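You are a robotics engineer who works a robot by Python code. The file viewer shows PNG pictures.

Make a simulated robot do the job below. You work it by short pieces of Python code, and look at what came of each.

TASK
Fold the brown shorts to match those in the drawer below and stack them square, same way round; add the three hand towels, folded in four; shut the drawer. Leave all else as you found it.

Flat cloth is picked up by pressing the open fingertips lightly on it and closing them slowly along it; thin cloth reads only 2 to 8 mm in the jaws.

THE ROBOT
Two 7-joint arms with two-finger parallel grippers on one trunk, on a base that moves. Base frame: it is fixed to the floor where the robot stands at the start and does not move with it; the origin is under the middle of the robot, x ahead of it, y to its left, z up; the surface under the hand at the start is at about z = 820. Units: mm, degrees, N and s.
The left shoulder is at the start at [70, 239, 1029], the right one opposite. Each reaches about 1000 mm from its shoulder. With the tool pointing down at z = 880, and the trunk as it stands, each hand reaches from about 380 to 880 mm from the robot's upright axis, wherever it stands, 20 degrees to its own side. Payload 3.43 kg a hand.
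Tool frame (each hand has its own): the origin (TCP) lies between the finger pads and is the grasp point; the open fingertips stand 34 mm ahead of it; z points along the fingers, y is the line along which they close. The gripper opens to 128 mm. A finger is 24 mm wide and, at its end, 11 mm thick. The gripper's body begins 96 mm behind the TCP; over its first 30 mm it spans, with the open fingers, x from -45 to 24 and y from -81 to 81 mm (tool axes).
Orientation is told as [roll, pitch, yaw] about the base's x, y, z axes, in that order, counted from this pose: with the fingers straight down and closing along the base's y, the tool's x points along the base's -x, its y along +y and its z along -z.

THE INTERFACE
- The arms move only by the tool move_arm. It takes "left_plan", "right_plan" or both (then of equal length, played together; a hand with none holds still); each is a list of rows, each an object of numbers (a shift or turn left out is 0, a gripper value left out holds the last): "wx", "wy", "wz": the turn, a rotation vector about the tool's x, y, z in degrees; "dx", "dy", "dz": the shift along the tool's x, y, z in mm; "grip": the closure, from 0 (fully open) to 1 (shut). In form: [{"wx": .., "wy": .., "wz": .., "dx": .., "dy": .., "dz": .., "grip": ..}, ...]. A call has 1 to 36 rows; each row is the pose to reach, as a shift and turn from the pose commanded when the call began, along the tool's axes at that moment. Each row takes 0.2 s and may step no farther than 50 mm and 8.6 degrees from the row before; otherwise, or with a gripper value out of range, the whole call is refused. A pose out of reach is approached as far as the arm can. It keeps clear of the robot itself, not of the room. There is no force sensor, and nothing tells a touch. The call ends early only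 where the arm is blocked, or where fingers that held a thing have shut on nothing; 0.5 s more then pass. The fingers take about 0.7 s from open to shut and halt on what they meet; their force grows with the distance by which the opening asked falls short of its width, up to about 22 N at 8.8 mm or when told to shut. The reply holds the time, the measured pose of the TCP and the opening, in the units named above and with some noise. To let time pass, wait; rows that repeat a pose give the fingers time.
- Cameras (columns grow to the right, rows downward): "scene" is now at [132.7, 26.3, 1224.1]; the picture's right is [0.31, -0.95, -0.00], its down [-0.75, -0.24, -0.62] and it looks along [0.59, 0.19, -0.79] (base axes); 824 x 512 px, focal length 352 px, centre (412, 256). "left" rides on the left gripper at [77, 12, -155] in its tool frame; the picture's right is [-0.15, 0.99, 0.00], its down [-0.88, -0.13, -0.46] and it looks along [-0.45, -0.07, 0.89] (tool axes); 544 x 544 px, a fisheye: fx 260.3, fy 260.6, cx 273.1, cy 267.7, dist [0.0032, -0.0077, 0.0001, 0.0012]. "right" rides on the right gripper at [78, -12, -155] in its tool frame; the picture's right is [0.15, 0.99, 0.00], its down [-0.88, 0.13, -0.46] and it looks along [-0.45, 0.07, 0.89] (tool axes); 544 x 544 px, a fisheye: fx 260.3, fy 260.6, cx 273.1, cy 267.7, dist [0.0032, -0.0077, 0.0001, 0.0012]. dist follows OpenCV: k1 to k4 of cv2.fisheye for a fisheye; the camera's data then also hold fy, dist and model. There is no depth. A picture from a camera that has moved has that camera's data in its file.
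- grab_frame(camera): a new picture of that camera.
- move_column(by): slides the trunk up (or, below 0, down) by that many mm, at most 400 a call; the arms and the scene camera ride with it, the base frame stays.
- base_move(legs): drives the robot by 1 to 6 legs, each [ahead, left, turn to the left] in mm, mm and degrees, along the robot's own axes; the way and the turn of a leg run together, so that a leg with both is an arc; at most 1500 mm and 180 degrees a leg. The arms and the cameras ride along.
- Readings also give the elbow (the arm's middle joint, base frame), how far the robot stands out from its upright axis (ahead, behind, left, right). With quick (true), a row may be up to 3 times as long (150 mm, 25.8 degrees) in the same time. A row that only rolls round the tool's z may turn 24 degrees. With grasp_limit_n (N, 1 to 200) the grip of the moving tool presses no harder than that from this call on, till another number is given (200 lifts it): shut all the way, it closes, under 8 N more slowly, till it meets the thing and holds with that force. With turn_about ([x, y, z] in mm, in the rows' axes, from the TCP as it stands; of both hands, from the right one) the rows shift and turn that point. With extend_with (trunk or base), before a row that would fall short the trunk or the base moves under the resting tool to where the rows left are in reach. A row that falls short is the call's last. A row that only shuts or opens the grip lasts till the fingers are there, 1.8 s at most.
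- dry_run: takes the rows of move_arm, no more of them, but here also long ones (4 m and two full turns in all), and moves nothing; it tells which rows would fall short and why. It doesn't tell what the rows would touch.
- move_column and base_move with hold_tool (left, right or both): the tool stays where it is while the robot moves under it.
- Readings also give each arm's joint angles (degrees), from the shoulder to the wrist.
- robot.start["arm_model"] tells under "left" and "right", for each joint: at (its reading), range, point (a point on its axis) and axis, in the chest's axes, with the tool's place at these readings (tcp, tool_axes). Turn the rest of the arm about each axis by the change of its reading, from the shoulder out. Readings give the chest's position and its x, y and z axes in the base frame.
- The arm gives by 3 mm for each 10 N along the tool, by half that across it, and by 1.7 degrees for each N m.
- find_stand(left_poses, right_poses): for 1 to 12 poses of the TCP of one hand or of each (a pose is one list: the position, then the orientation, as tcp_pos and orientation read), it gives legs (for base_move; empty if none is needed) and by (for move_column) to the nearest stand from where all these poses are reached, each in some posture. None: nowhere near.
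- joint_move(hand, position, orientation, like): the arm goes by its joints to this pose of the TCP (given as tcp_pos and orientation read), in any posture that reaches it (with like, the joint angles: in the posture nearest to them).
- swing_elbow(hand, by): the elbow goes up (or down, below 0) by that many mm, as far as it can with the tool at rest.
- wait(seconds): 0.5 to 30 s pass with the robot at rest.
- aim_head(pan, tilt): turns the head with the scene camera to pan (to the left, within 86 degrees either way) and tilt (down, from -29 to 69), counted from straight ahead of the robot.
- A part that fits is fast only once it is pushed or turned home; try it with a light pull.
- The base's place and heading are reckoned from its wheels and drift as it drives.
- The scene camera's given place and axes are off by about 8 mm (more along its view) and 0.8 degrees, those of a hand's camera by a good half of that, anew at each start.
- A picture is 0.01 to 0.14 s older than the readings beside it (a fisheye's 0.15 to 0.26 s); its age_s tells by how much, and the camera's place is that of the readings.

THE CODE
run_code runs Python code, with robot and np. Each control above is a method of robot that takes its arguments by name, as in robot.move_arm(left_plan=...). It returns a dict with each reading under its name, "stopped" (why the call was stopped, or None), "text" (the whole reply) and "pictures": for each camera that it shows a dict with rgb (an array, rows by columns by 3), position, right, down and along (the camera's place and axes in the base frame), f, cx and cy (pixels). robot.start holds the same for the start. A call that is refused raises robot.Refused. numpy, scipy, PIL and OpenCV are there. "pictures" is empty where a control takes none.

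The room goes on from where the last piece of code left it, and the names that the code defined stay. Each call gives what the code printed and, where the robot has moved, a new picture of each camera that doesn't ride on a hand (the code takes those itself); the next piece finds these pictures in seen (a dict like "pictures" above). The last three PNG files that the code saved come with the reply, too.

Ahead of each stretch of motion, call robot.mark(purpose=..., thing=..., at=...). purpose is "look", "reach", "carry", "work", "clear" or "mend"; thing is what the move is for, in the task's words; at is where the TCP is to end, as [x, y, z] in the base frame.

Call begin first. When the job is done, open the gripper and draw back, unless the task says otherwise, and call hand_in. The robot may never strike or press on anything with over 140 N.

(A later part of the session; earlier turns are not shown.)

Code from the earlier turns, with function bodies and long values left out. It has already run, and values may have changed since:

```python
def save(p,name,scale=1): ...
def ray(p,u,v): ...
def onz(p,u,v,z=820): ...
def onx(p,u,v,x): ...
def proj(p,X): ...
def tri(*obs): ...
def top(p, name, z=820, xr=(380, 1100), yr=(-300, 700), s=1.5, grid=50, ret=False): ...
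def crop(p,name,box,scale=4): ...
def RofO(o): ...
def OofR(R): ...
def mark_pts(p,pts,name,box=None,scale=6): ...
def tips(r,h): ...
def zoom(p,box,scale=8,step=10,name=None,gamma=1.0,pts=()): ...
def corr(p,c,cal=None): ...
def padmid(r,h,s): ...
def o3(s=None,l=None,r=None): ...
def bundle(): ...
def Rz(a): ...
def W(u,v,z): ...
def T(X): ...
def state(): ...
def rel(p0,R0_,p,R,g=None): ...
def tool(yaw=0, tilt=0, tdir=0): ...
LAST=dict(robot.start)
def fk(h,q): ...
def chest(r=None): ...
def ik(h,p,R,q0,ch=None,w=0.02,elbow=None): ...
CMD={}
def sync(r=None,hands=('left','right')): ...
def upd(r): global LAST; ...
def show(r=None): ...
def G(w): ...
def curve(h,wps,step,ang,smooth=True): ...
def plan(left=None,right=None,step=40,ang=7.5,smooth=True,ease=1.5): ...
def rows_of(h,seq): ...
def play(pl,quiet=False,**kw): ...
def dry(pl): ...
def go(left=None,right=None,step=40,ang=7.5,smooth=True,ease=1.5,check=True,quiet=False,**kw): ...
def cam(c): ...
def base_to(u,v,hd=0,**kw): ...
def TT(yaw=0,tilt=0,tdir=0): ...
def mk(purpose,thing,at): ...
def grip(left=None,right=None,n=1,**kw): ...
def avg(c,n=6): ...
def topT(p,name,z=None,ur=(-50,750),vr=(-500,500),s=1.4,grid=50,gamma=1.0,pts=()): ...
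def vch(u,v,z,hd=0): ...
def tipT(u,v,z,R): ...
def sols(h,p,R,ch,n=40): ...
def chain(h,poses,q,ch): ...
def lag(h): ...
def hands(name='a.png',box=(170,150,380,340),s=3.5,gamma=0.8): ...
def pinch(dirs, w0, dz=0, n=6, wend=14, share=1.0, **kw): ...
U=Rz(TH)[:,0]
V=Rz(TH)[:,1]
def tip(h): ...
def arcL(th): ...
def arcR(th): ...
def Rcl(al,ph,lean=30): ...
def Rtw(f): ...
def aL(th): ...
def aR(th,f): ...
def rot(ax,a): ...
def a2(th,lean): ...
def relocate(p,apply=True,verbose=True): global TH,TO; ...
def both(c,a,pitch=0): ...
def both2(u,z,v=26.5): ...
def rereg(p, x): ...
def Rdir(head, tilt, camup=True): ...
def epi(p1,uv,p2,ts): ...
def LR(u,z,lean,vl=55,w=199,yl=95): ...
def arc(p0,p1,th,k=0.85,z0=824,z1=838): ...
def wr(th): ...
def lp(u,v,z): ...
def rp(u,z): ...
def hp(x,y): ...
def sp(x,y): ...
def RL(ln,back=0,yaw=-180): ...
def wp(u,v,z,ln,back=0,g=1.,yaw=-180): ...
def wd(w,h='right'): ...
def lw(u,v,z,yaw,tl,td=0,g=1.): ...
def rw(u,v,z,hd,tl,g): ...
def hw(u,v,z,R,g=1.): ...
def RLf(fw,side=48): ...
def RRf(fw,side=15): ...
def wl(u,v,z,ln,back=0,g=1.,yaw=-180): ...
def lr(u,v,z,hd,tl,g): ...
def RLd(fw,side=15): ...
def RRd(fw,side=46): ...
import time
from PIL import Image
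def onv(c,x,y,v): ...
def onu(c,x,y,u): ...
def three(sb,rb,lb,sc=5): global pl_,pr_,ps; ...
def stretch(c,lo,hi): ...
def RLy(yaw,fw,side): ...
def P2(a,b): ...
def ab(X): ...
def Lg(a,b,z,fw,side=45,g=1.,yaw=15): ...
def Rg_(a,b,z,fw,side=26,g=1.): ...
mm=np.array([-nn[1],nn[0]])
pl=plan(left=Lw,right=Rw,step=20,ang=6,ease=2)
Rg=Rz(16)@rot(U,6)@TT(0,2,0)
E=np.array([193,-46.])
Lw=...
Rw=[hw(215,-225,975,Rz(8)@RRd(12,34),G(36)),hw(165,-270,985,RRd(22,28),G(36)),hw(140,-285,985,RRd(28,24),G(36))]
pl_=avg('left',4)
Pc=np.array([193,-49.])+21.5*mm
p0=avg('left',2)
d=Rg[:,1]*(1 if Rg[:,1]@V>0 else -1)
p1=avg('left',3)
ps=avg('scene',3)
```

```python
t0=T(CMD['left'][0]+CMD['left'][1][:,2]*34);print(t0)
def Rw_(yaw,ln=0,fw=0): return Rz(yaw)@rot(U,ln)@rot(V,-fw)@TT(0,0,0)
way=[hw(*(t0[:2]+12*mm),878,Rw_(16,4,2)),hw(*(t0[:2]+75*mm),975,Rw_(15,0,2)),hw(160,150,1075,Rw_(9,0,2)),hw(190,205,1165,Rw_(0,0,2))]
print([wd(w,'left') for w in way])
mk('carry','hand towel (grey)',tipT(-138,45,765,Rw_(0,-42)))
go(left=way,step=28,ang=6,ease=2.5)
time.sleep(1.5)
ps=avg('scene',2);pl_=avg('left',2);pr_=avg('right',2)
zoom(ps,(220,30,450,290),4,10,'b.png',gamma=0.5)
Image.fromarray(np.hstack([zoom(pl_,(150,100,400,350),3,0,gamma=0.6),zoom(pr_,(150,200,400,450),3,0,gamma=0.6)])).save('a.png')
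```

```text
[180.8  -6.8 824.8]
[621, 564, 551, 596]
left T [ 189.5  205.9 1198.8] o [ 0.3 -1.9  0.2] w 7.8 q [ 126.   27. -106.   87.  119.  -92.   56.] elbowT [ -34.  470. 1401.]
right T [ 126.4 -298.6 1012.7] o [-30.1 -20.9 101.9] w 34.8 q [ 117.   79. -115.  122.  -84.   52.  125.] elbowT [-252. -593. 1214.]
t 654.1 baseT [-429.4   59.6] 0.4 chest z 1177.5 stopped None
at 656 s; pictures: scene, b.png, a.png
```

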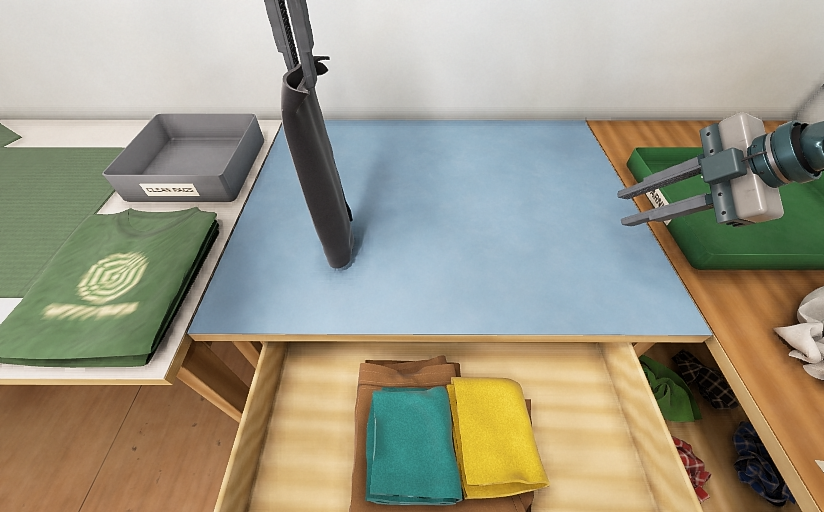

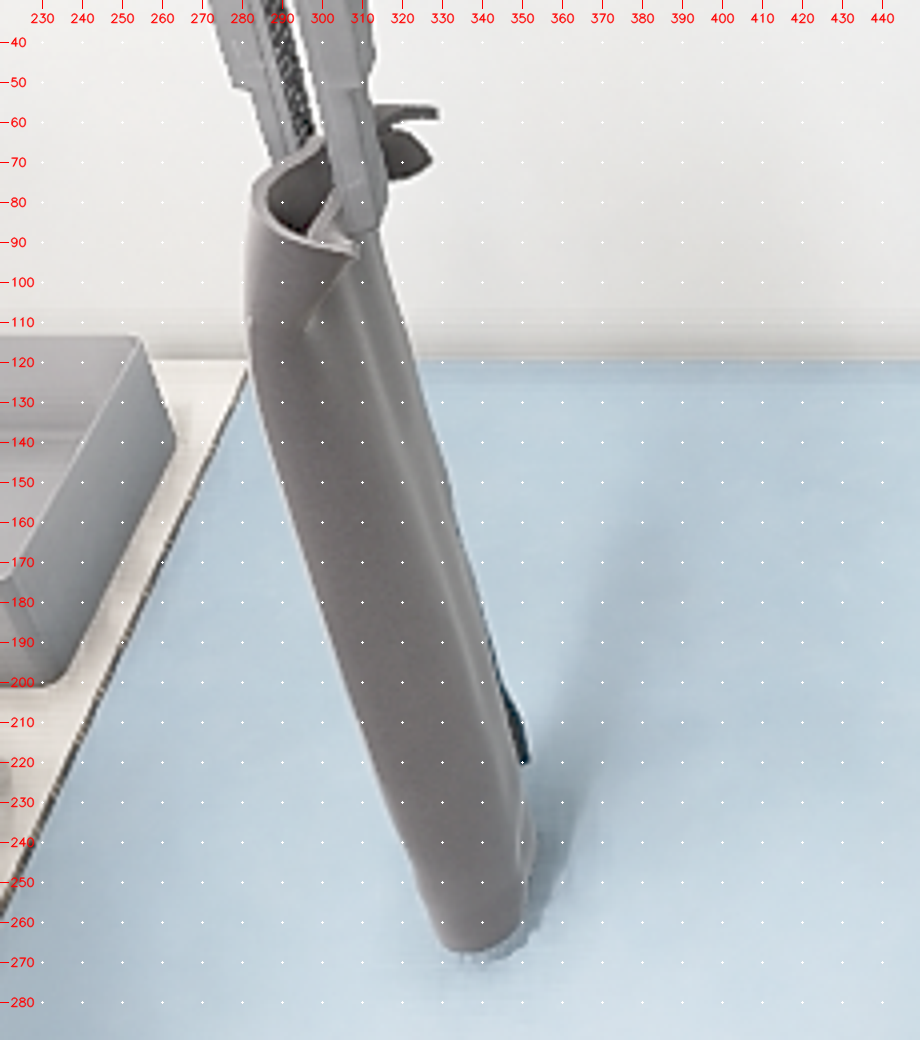

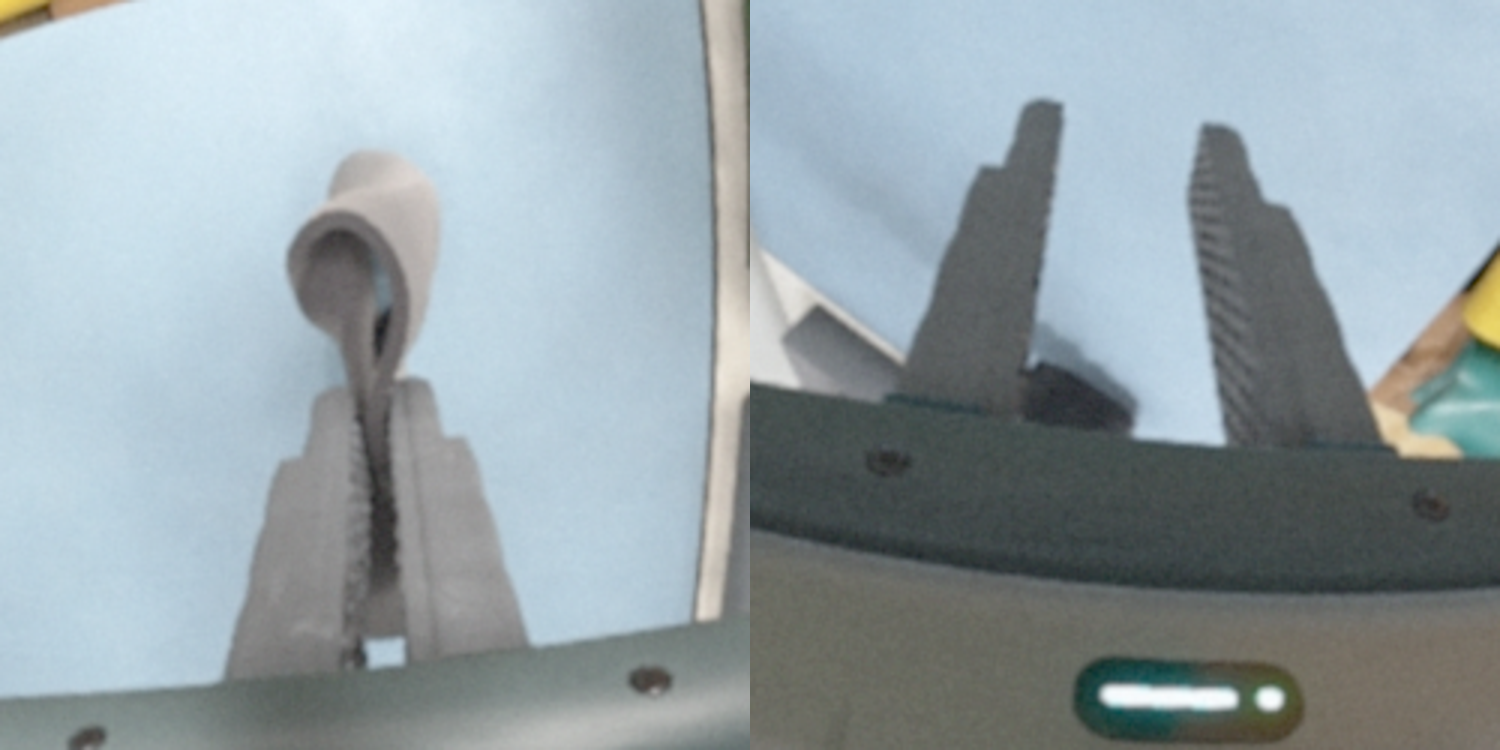

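```python
X,e=tri((ps,337,267),(pl_,276,151));print('tail near',T(X),e)
X,e=tri((ps,351,220),(pr_,246,321));print('tail far',T(X),e)
base_to(-830,-50,0)
time.sleep(3)
ps=avg('scene',4);relocate(ps)
pl_=avg('left',2);pr_=avg('right',2)
zoom(ps,(220,30,500,380),3,10,'b.png',gamma=0.6)
Image.fromarray(np.hstack([zoom(pl_,(0,0,544,400),1.5,0,gamma=0.7),zoom(pr_,(0,0,544,400),1.5,0,gamma=0.7)])).save('a.png')
for h in CMD: print(h,T(CMD[h][0]+CMD[h][1][:,2]*34))
```

```text
tail near [142.8 215.  823.6] [3.7, 3.7]
tail far [243.6 190.6 845.6] [8.1, 8.1]
left T [-205.2   96.8 1196.8] o [-0.2 -1.7 -0.7] w 7.5 q [ 125.   27. -106.   87.  119.  -92.   56.] elbowT [-428.  362. 1400.]
right T [-273.  -407.7 1011.6] o [-29.9 -20.9 101.3] w 34.8 q [ 117.   79. -116.  122.  -84.   52.  125.] elbowT [-654. -699. 1215.]
t 658.7 baseT [-825.3  -46.1] -0.1 chest z 1177.5 stopped None
table shift [-0.2  5.3  0.1  0.3  1.5] {'f': 38, 'l': 33, 'r': 33, 'b': 36} med 0.47
left [-203.9   91.7 1162.8]
right [-258.9 -398.9  984.1]
at 662 s; pictures: scene, b.png, a.png
```

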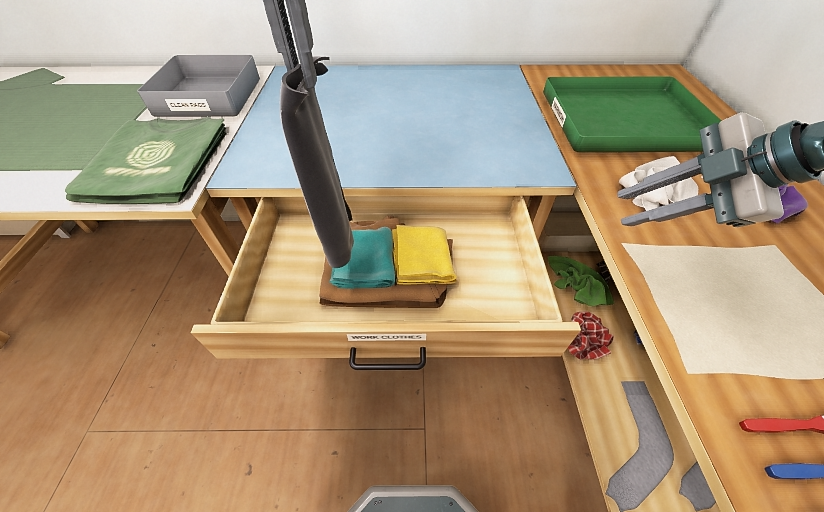

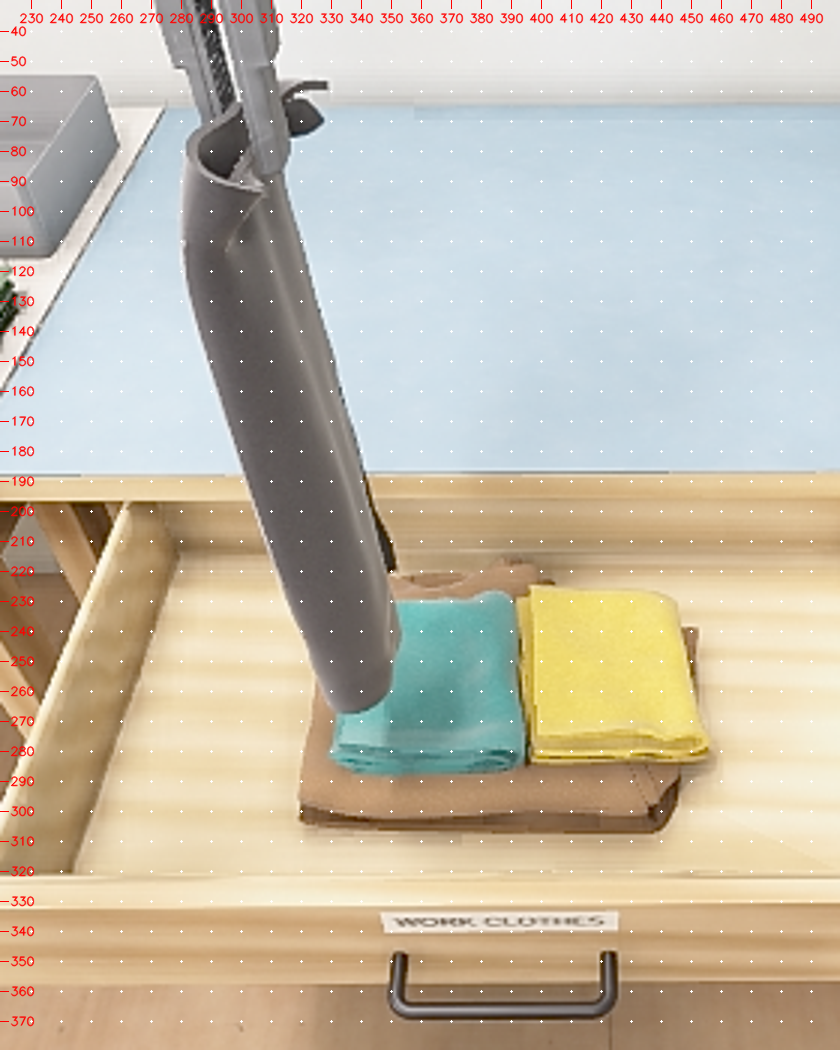

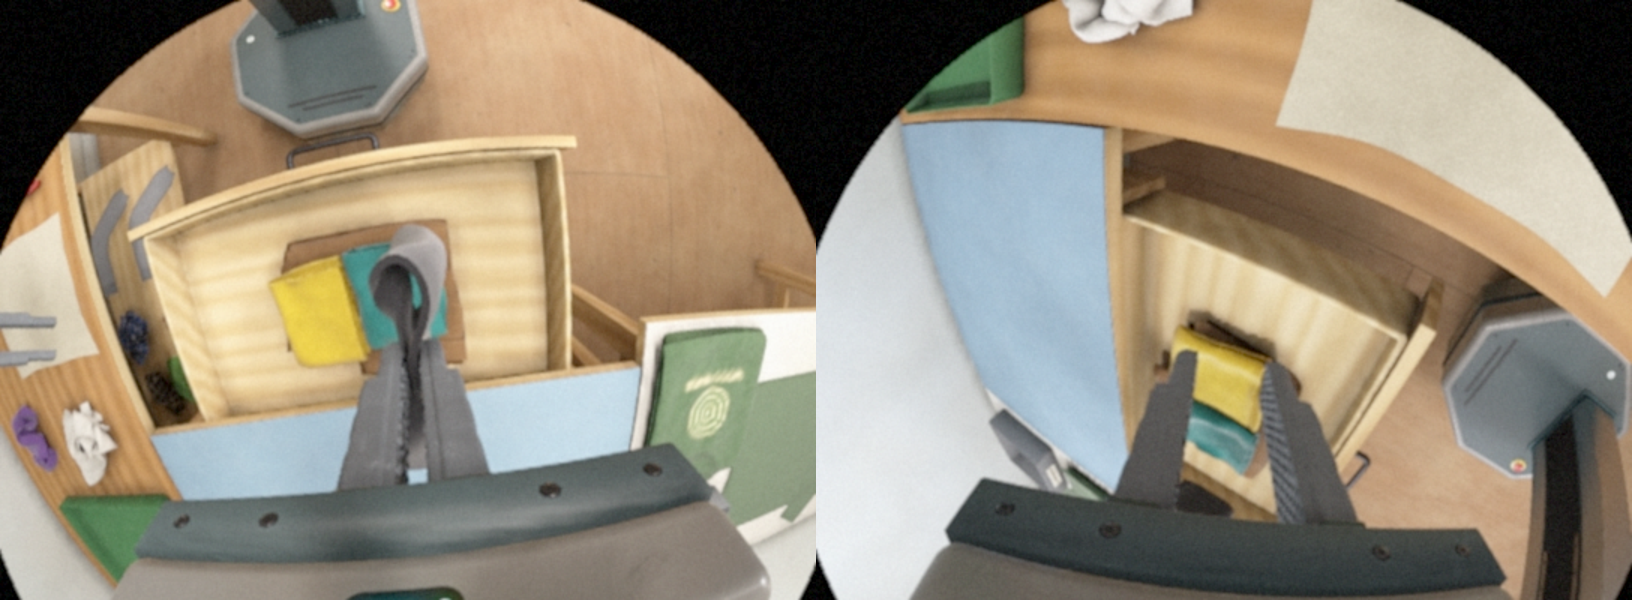

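```python
ps=avg('scene',8);pl_=avg('left',8);pr_=avg('right',8)
a=zoom(ps,(320,210,470,310),8,10,gamma=0.8)
b=zoom(pl_,(170,140,320,260),8,10,gamma=0.8)
Image.fromarray(a).save('a.png');Image.fromarray(b).save('b.png')
zoom(pr_,(220,200,330,330),8,10,'c.png',gamma=0.8);
```

```text
at 662 s; pictures: a.png, b.png, c.png
```

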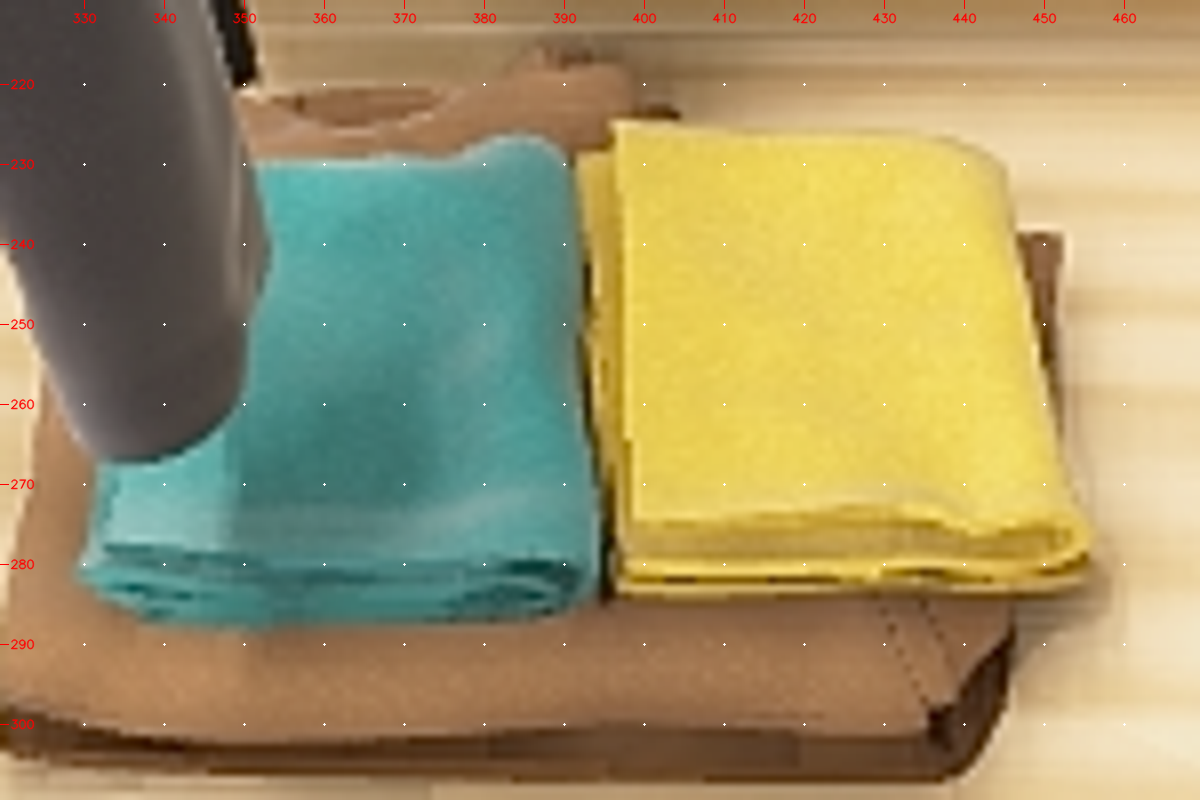

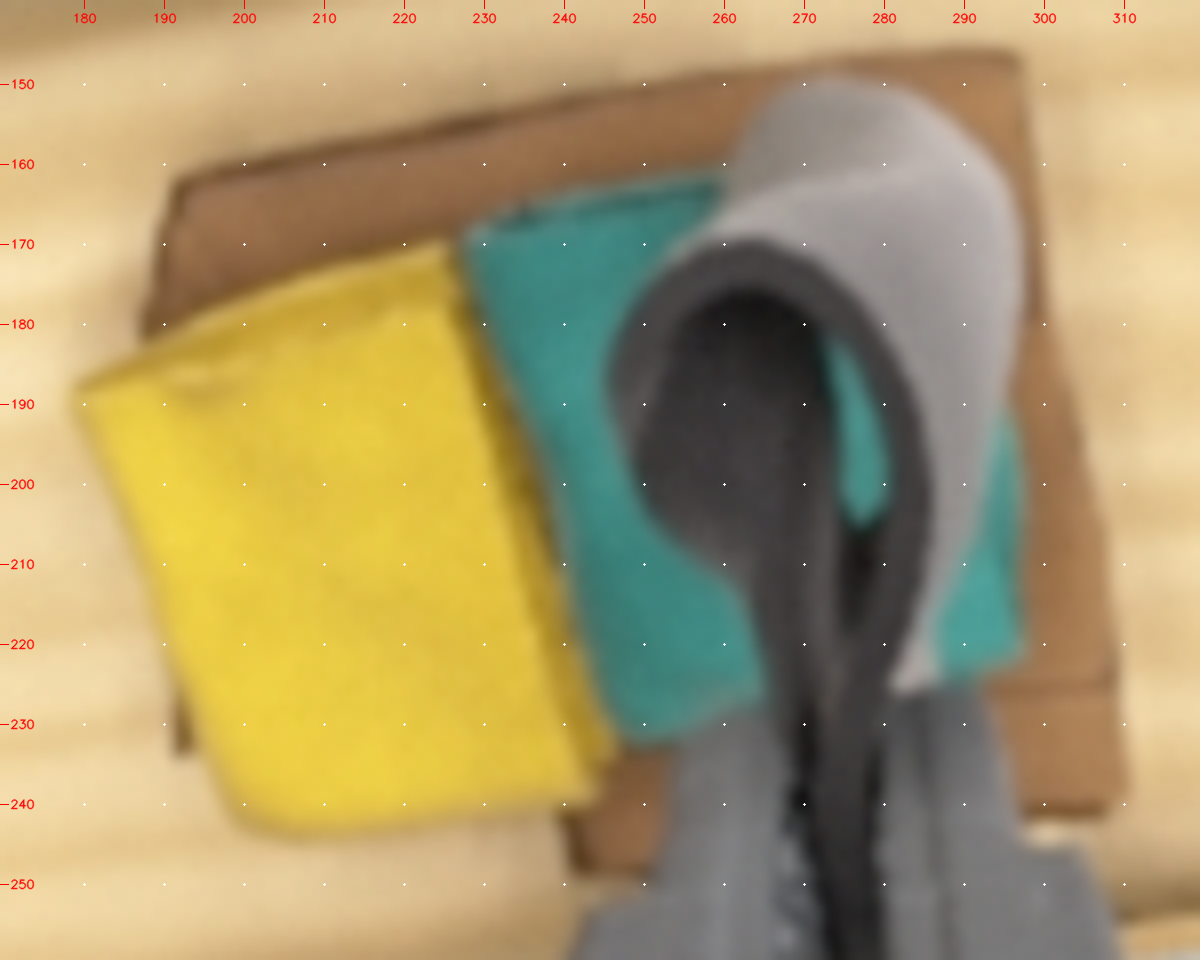

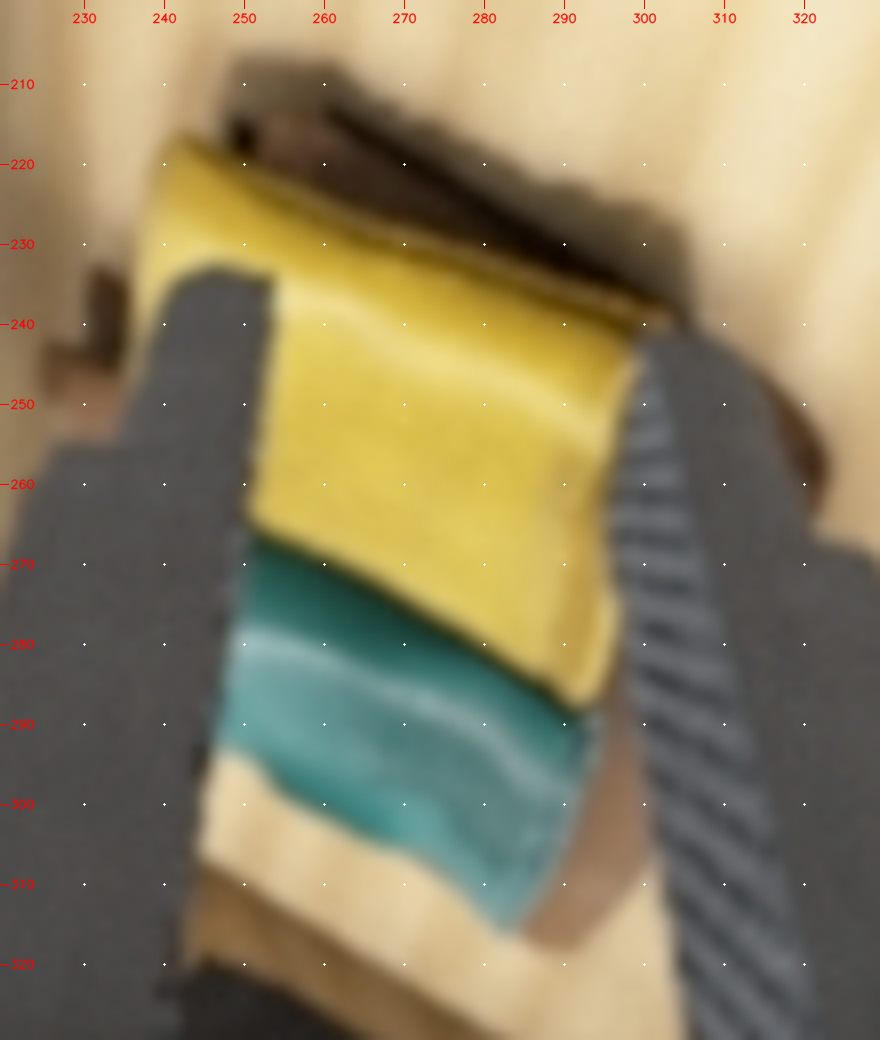

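```python
for nm,a,b in [('Y near-left top',(398.5,275),(224.5,177.5)),('teal near right',(388,277),(232,169)),('teal far bump',(386,226.5),(251,232)),('Y far-left',(396,224.5),(244,240)),('Y near right',(454,275),(180,188.5)),('shorts NL',(319.5,298),(296.5,147)),('Y far right',(436,226.5),(207,244))]:
    X,e=tri((ps,*a),(pl_,*b));print(nm,T(X).round(),e)
X,e=tri((ps,337,267),(pl_,273,149.5));print('tail near',T(X),e)
print('table front lower edge',onu(ps,440,196.5,0),'top',onu(ps,440,187,0))
print('drawer front top',[onu(ps,400,331.5,u).round() for u in(-375,-370)])
```

```text
Y near-left top [-210.  -25.  740.] [2.4, 2.4]
teal near right [-228.   -1.  756.] [1.2, 1.2]
teal far bump [-64.  11. 746.] [0.5, 0.5]
Y far-left [-39. -13. 728.] [1.2, 1.2]
Y near right [-205. -148.  729.] [0.8, 0.8]
shorts NL [-252.  154.  710.] [1.4, 1.4]
Y far right [ -42. -117.  723.] [0.7, 0.7]
tail near [-258.8   96.   830.5] [1.2, 1.2]
table front lower edge [   0.  -125.3  787.7] top [   0.  -123.6  818.2]
drawer front top [array([-375.,  -30.,  784.]), array([-370.,  -29.,  774.])]
at 662 s; pictures: none, as the robot has not moved
```

```python
vc=-72
w0=[lw(-204,15,1140,48,4,0),lw(-205,vc,1105,96,6,0)]
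w1=[lw(-200,vc,1066,96,7,0),lw(-160,vc,1034,94,9,0),lw(-112,vc,988,92,11,0),lw(-68,vc,938,90,13,0),lw(-42,vc,900,90,15,0)]
w2=[lw(-55,vc,872,90,17,0),lw(-95,vc,855,90,23,0),lw(-135,vc,828,90,31,0),lw(-162,vc,795,90,38,0),lw(-176,vc,766,90,42,0)]
w3=[lw(-230,vc,830,90,42,0)]
print([wd(w,'left') for w in w0+w1+w2+w3])
print(dry(plan(left=w0+w1+w2+w3,step=48,ang=8)))
```

```text
[598, 609, 599, 620, 649, 679, 695, 677, 620, 565, 536, 530, 464]
True
at 662 s; pictures: scene
```

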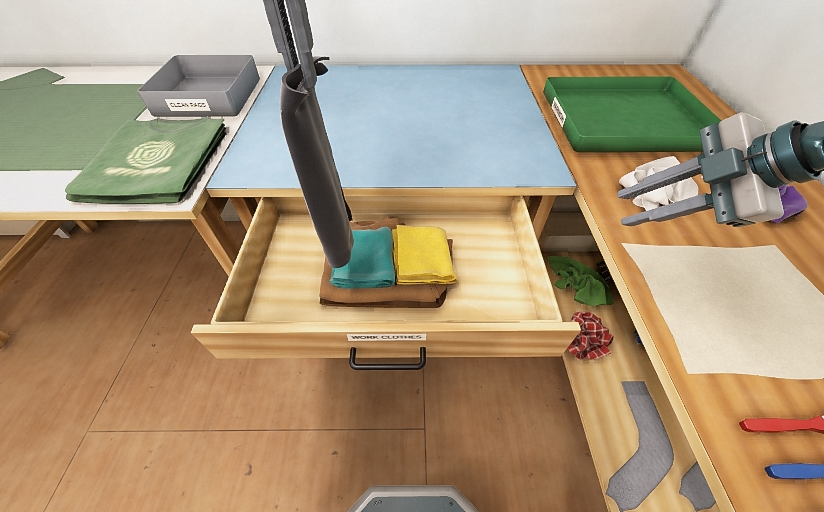

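```python
mk('carry','hand towel (grey)',w2[-1][0])
go(left=w0,step=20,ang=5.5,ease=3)
time.sleep(3)
ps=avg('scene',4);pl_=avg('left',3);pr_=avg('right',4)
a=zoom(ps,(370,90,480,320),4,10,gamma=0.6);b=zoom(pl_,(190,100,350,330),4,10,gamma=0.6);c=zoom(pr_,(210,150,330,380),4,10,gamma=0.6)
Image.fromarray(np.hstack([a,b,c])).save('a.png')
```

```text
left T [-211.2  -72.5 1140.1] o [-5.9  0.6 95.9] w 7.0 q [ 131.    6. -120.   85.  128.  -72.  159.] elbowT [-420.  209. 1444.]
right T [-275.8 -413.2 1012.5] o [-30.1 -20.9 101.3] w 34.8 q [ 117.   79. -115.  122.  -84.   52.  125.] elbowT [-656. -703. 1214.]
t 666.3 baseT [-825.6  -49.9] -0.2 chest z 1177.0 stopped None
at 668 s; pictures: scene, a.png
```

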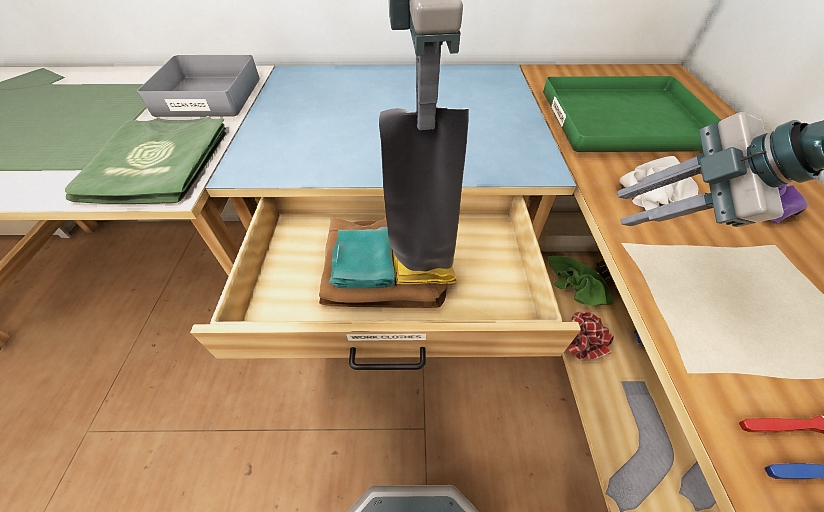

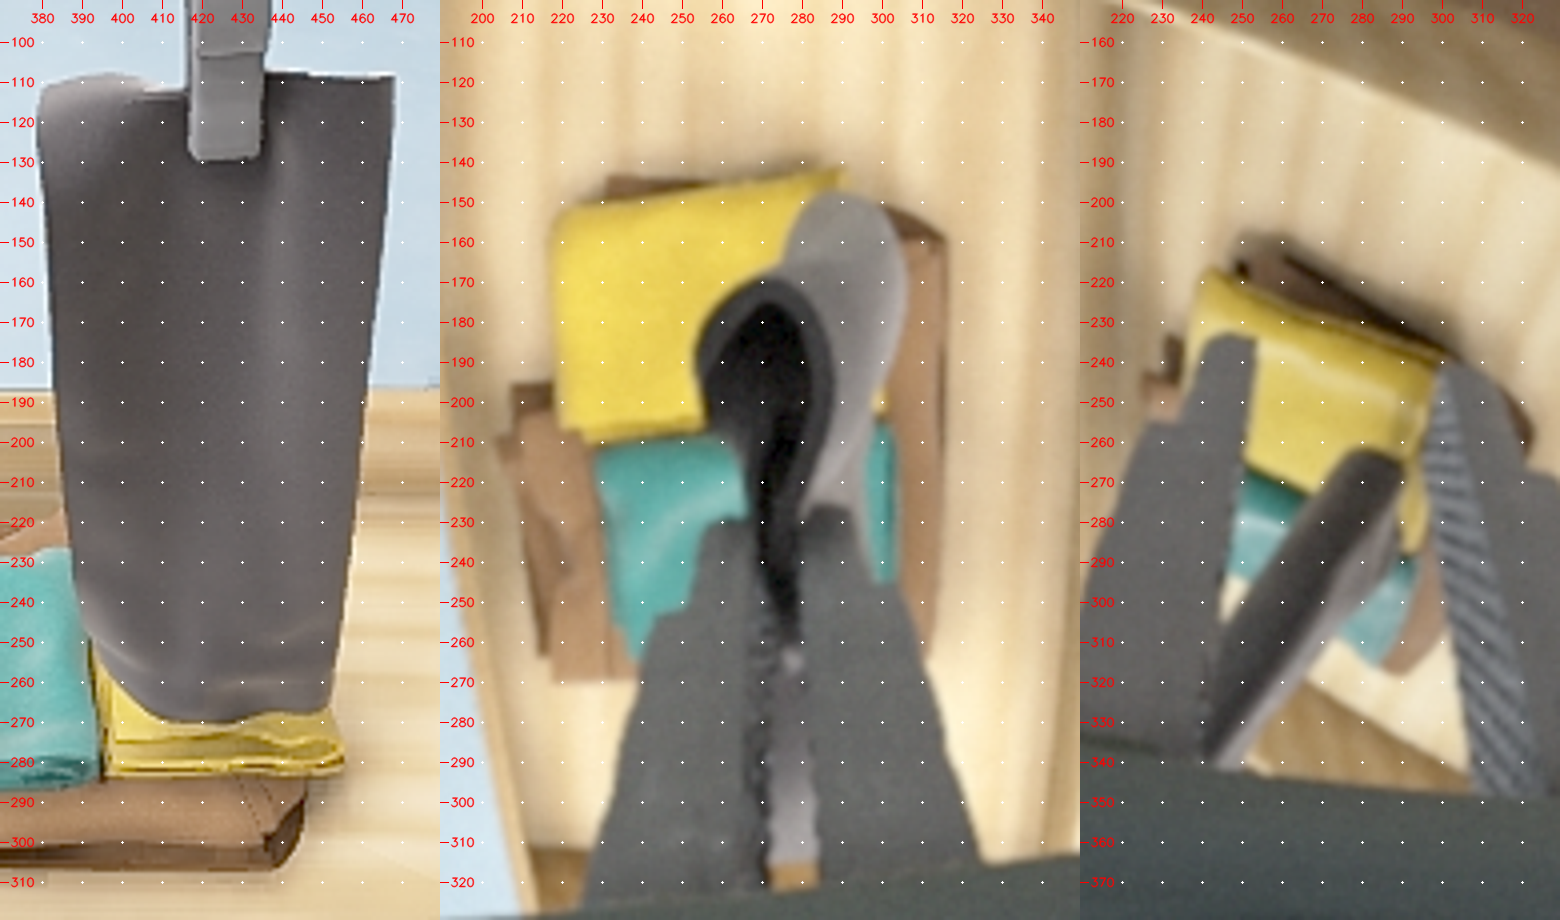

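```python
ps=avg('scene',8);pr_=avg('right',8)
X,e=tri((ps,451.5,267),(pr_,283,262));print('right end',T(X),e)
X,e=tri((ps,451.5,267),(pl_,290,147.5));print('right end L',T(X),e)
for q in [(420,270),(405,266),(397,259),(391,247)]: print(q,[T(onz(ps,*q,z)).round() for z in(772,785,800)])
for q in [(305,165),(298,210),(298,235)]: print(q,[T(onz(pl_,*q,z)).round() for z in(772,800)])
for q in [(289,266),(287,285),(280,295)]: print(q,[T(onz(pr_,*q,z)).round() for z in(772,800)])
q=dict(ps);q['rgb']=stretch(np.asarray(ps['rgb']),10,130)
a=zoom(q,(378,215,468,285),10,10,gamma=0.8)
q=dict(pr_);q['rgb']=stretch(np.asarray(pr_['rgb']),10,150)
b=zoom(q,(245,250,305,320),10,10,gamma=0.8)
Image.fromarray(np.hstack([a,b])).save('a.png')
```

```text
right end [-202.9 -138.5  769. ] [8.0, 8.0]
right end L [-204.6 -140.4  758.9] [0.9, 0.9]
(420, 270) [array([-223.,  -71.,  772.]), array([-233.,  -70.,  785.]), array([-244.,  -70.,  800.])]
(405, 266) [array([-211.,  -38.,  772.]), array([-222.,  -39.,  785.]), array([-233.,  -39.,  800.])]
(397, 259) [array([-191.,  -20.,  772.]), array([-202.,  -21.,  785.]), array([-214.,  -22.,  800.])]
(391, 247) [array([-156.,   -6.,  772.]), array([-167.,   -7.,  785.]), array([-180.,   -8.,  800.])]
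(305, 165) [array([-234., -104.,  772.]), array([-233., -106.,  800.])]
(298, 210) [array([-218.,  -11.,  772.]), array([-219.,  -18.,  800.])]
(298, 235) [array([-218.,   44.,  772.]), array([-219.,   34.,  800.])]
(289, 266) [array([-211., -132.,  772.]), array([-220., -167.,  800.])]
(287, 285) [array([-219.,  -69.,  772.]), array([-227., -108.,  800.])]
(280, 295) [array([-209.,  -17.,  772.]), array([-218.,  -61.,  800.])]
at 668 s; pictures: a.png
```

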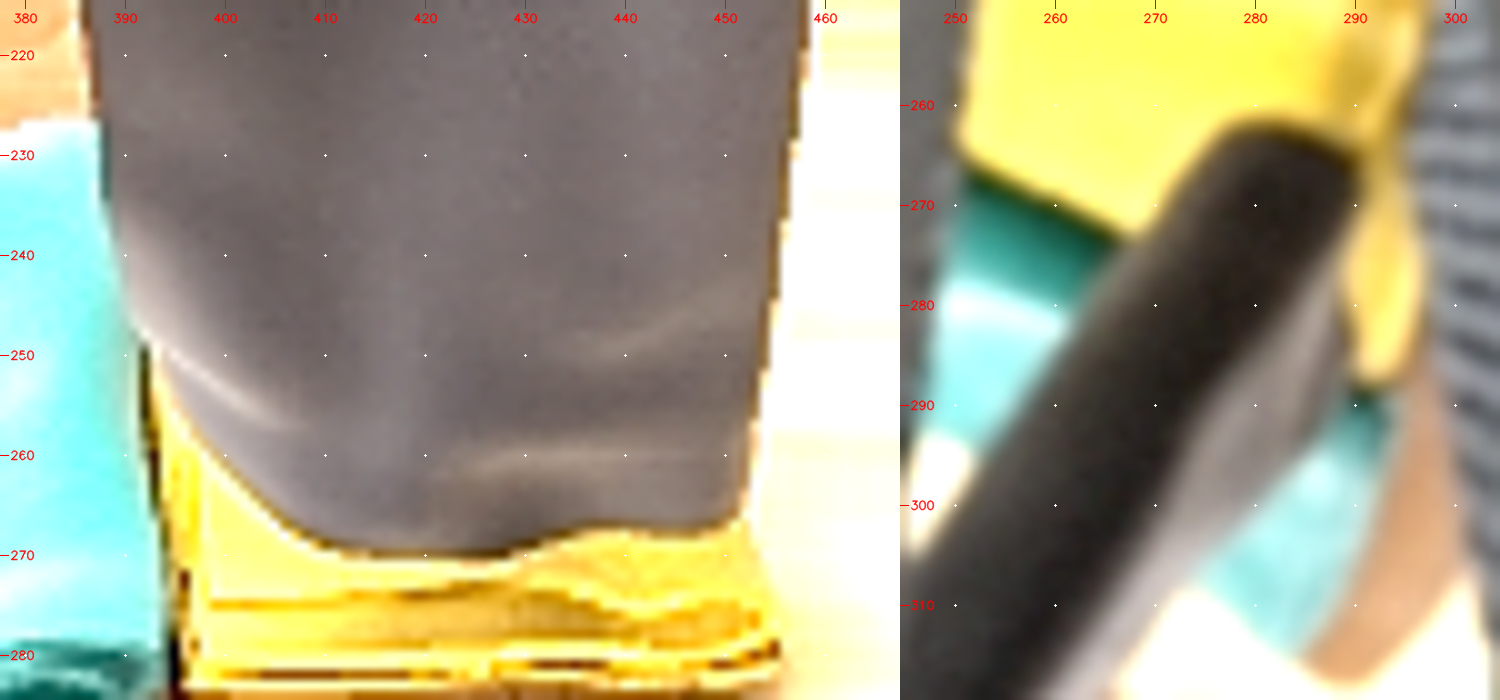

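```python
vc=-71
w1=[lw(-201,vc,1075,100,7,0),lw(-166,vc,1046,98,9,0),lw(-116,vc,999,94,11,0),lw(-70,vc,949,91,13,0),lw(-40,vc,910,90,15,0)]
go(left=w1,step=16,ang=5,ease=2)
time.sleep(0.5)
def look3():
    global ps,pl_,pr_
    ps=avg('scene',4);pl_=avg('left',3);pr_=avg('right',4)
    a=zoom(ps,(365,160,480,310),6,10,gamma=0.6);b=zoom(pl_,(190,100,400,310),900/210,10,gamma=0.6)
    Image.fromarray(np.hstack([a[:899],b[:899]])).save('a.png');zoom(pr_,(205,200,325,340),6,10,'b.png',gamma=0.6)
look3()
```

```text
left T [-51.2 -71.7 944.3] o [-15.   -0.1  90.1] w 7.0 q [ 107.   -0. -127.   62.  111.  -59.  147.] elbowT [-341.  160. 1284.]
right T [-275.8 -413.4 1012.5] o [-30.1 -20.9 101.3] w 34.8 q [ 117.   79. -115.  122.  -85.   52.  126.] elbowT [-656. -703. 1215.]
t 672.3 baseT [-825.6  -49.9] -0.2 chest z 1177.7 stopped None
at 673 s; pictures: scene, a.png, b.png
```

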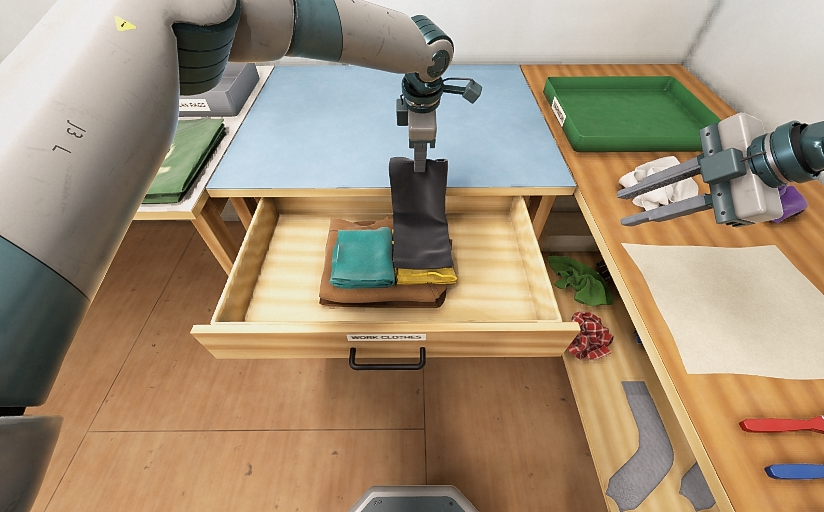

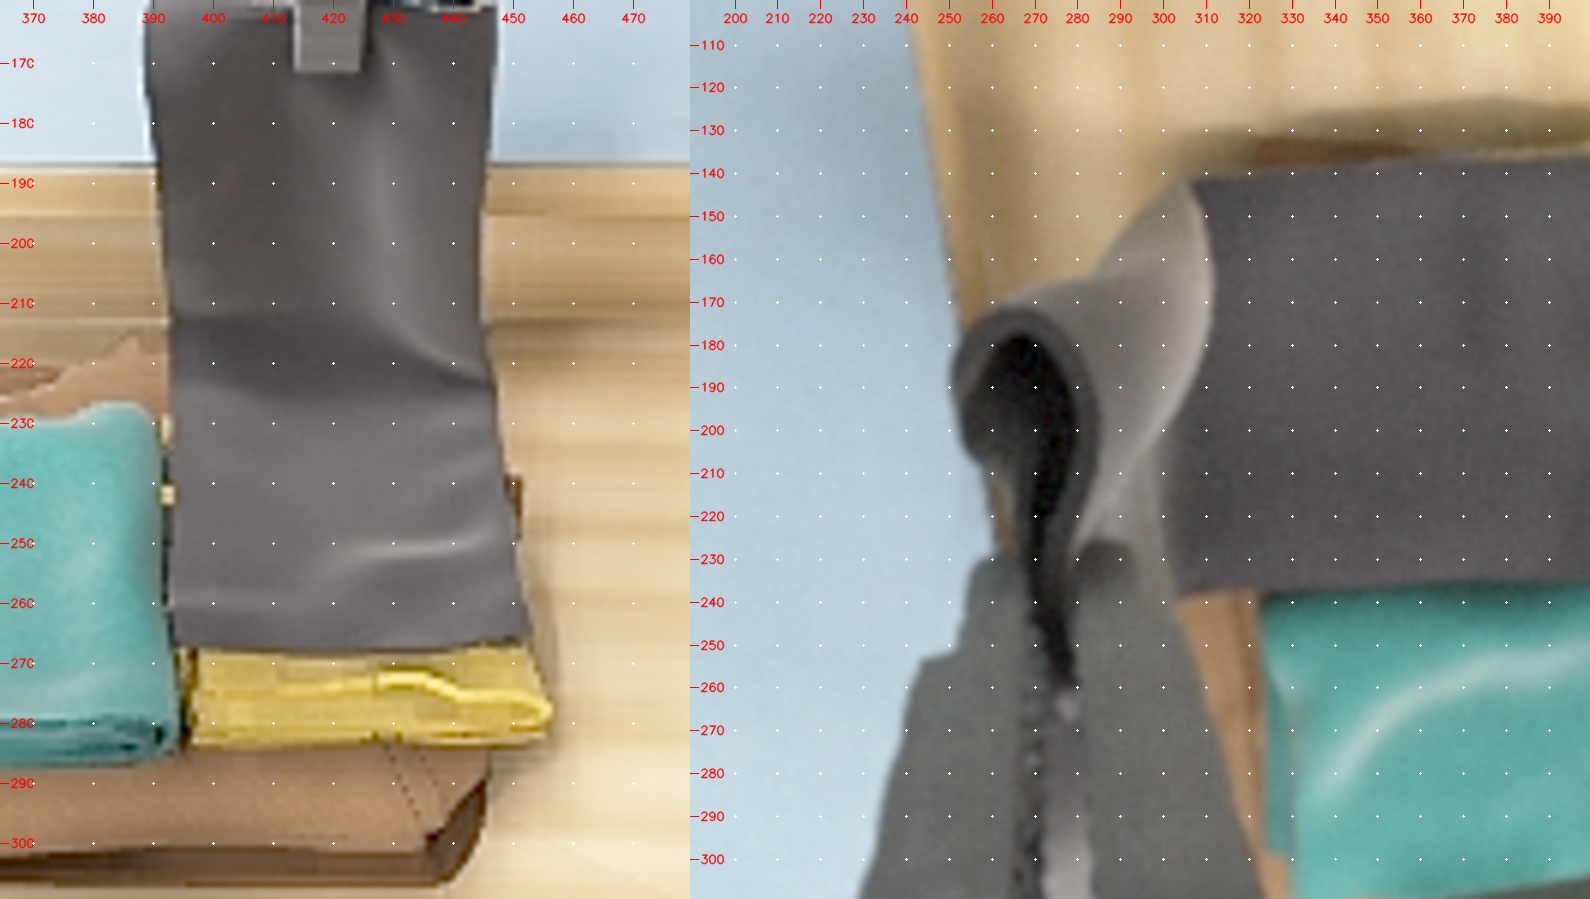

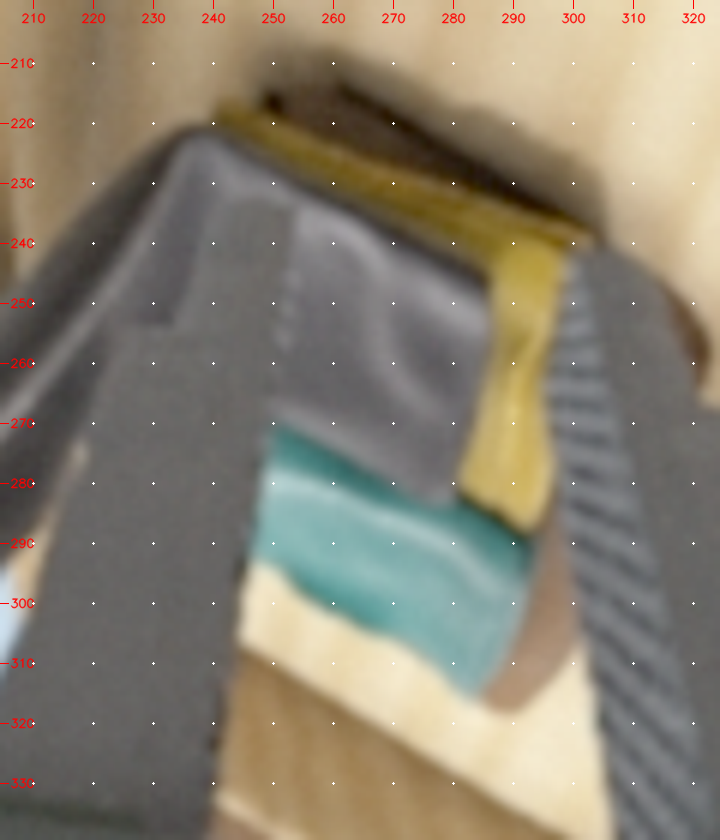

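```python
for nm,ob in [('tail L',[(ps,393.7,266.5),(pr_,279.5,283)]),('tail R',[(ps,452,265.5),(pr_,286.5,248)]),('bend R',[(ps,447,223),(pl_,306,141)]),('bend R2',[(ps,447,223),(pr_,237,222)]),('Y near-left top',[(ps,397.5,275),(pr_,288,285)])]:
    X,e=tri(*ob);print(nm,T(X).round(),e)
print([T(onz(ps,*q,742)).round() for q in[(393.7,266.5),(420,267.8),(452,265.5)]])
pl_=avg('left',6);ps=avg('scene',10);pr_=avg('right',10)
zoom(pl_,(280,100,500,320),4.5,10,'a.png',gamma=0.6)
q=dict(ps);q['rgb']=stretch(np.asarray(ps['rgb']),10,150)
zoom(q,(383,225,463,290),14,10,'b.png',gamma=0.8);
```

```text
tail L [-188.  -12.  739.] [1.5, 1.5]
tail R [-186. -145.  741.] [0.3, 0.3]
bend R [ -50. -144.  743.] [0.4, 0.4]
bend R2 [ -50. -144.  741.] [1.4, 1.4]
Y near-left top [-211.  -21.  737.] [1.2, 1.2]
[array([-188.,  -12.,  742.]), array([-193.,  -72.,  742.]), array([-187., -145.,  742.])]
at 673 s; pictures: a.png, b.png
```

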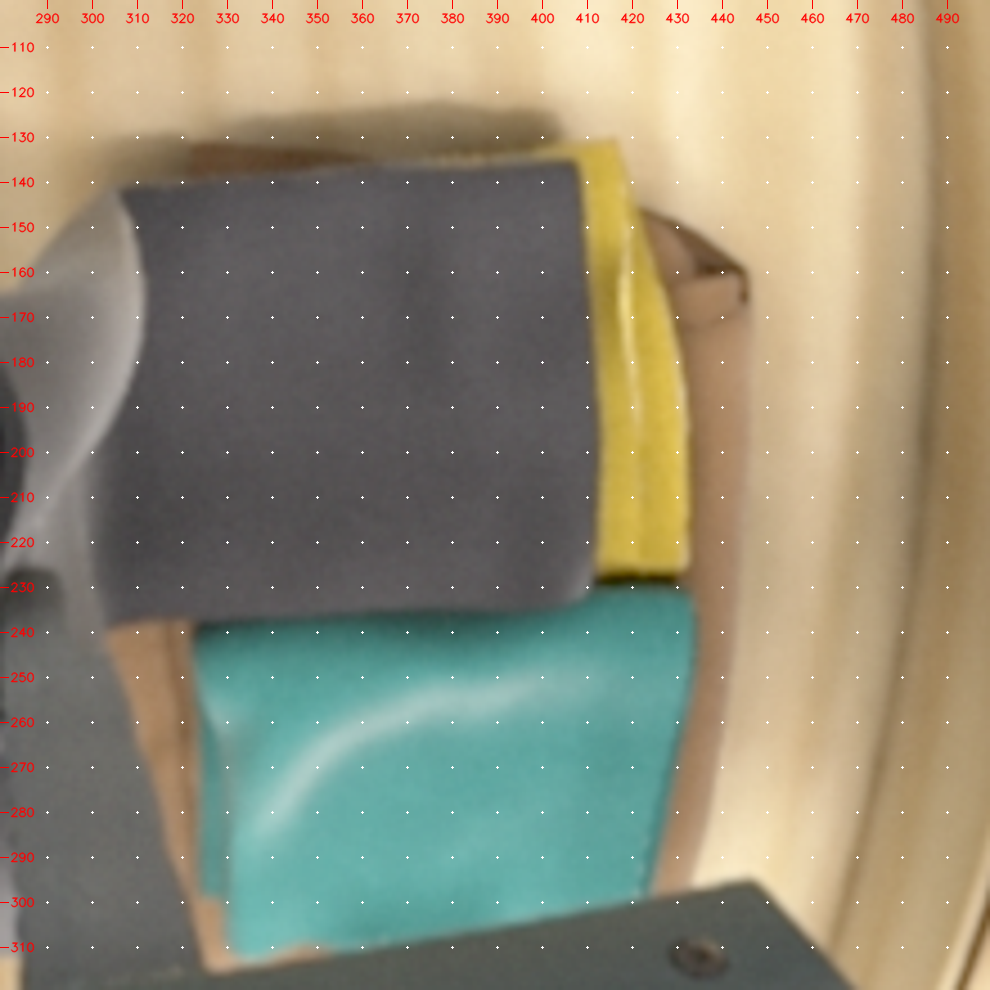

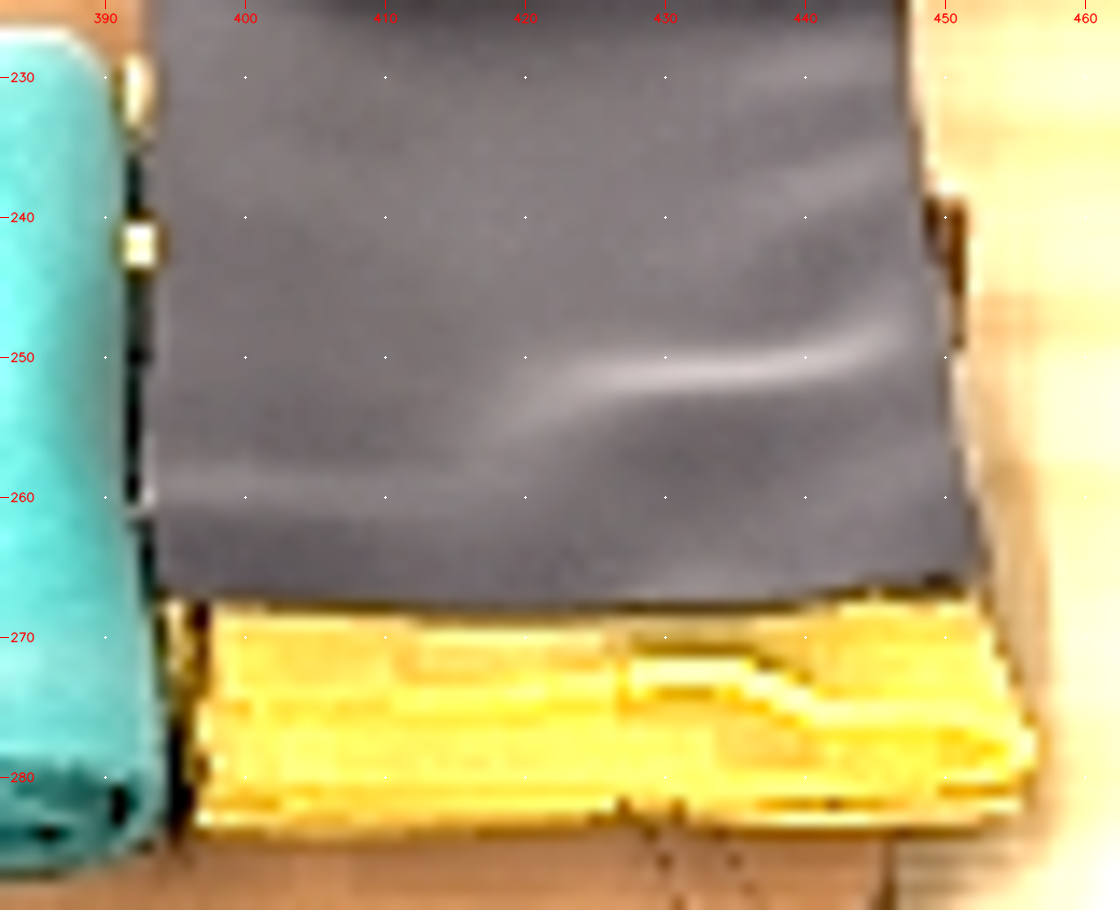

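```python
RH=TT(-270,45,0)
print('bar',[T(onz(ps,*q,714)).round() for q in[(360,366),(387,366.5),(415,366)]])
way=[hw(-350,-280,945,RRd(34,16),G(36)),hw(-430,-110,880,RRd(41,6),G(36)),hw(-462,-5,800,RH,G(36))]
print([wd(w) for w in way])
mk('reach','drawer handle',W(-426,-3,729))
go(right=way,step=36,ang=6,ease=2)
pr_=avg('right',10);ps=avg('scene',3)
print([proj(pr_,W(*q)).round() for q in[(-188,-12,739),(-186,-145,741)]])
zoom(pr_,(0,0,544,400),2,20,'a.png',gamma=0.7)
c=proj(pr_,W(-188,-70,740)).round().astype(int)
zoom(pr_,(c[0]-55,c[1]-75,c[0]+55,c[1]+75),7,10,'b.png',gamma=0.6);
```

```text
bar [array([-412.,   49.,  714.]), array([-413.,   -3.,  714.]), array([-412.,  -58.,  714.])]
[271, 242, 367]
DRY: right hand would fall short: row 5, 6, 7, 8, 9, 10, 11, 12, 13, 14, 15, 16, 17 (row 5: joint 4 at its end (1 is at the shoulder); short by 25.0 mm and 2.0 degrees; the last pose is in reach with the trunk moved by 50.0 mm; with extend_with the robot looks for a place from which the rows are in reach)
Traceback (most recent call last):
  File "code220", line 7, in <module>
    go(right=way,step=36,ang=6,ease=2)
    ~~^^^^^^^^^^^^^^^^^^^^^^^^^^^^^^^^
  File "code10", line 84, in go
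    if check and not dry(pl): raise RuntimeError('out of reach')
                              ^^^^^^^^^^^^^^^^^^^^^^^^^^^^^^^^^^
RuntimeError: out of reach
at 673 s; pictures: scene
```

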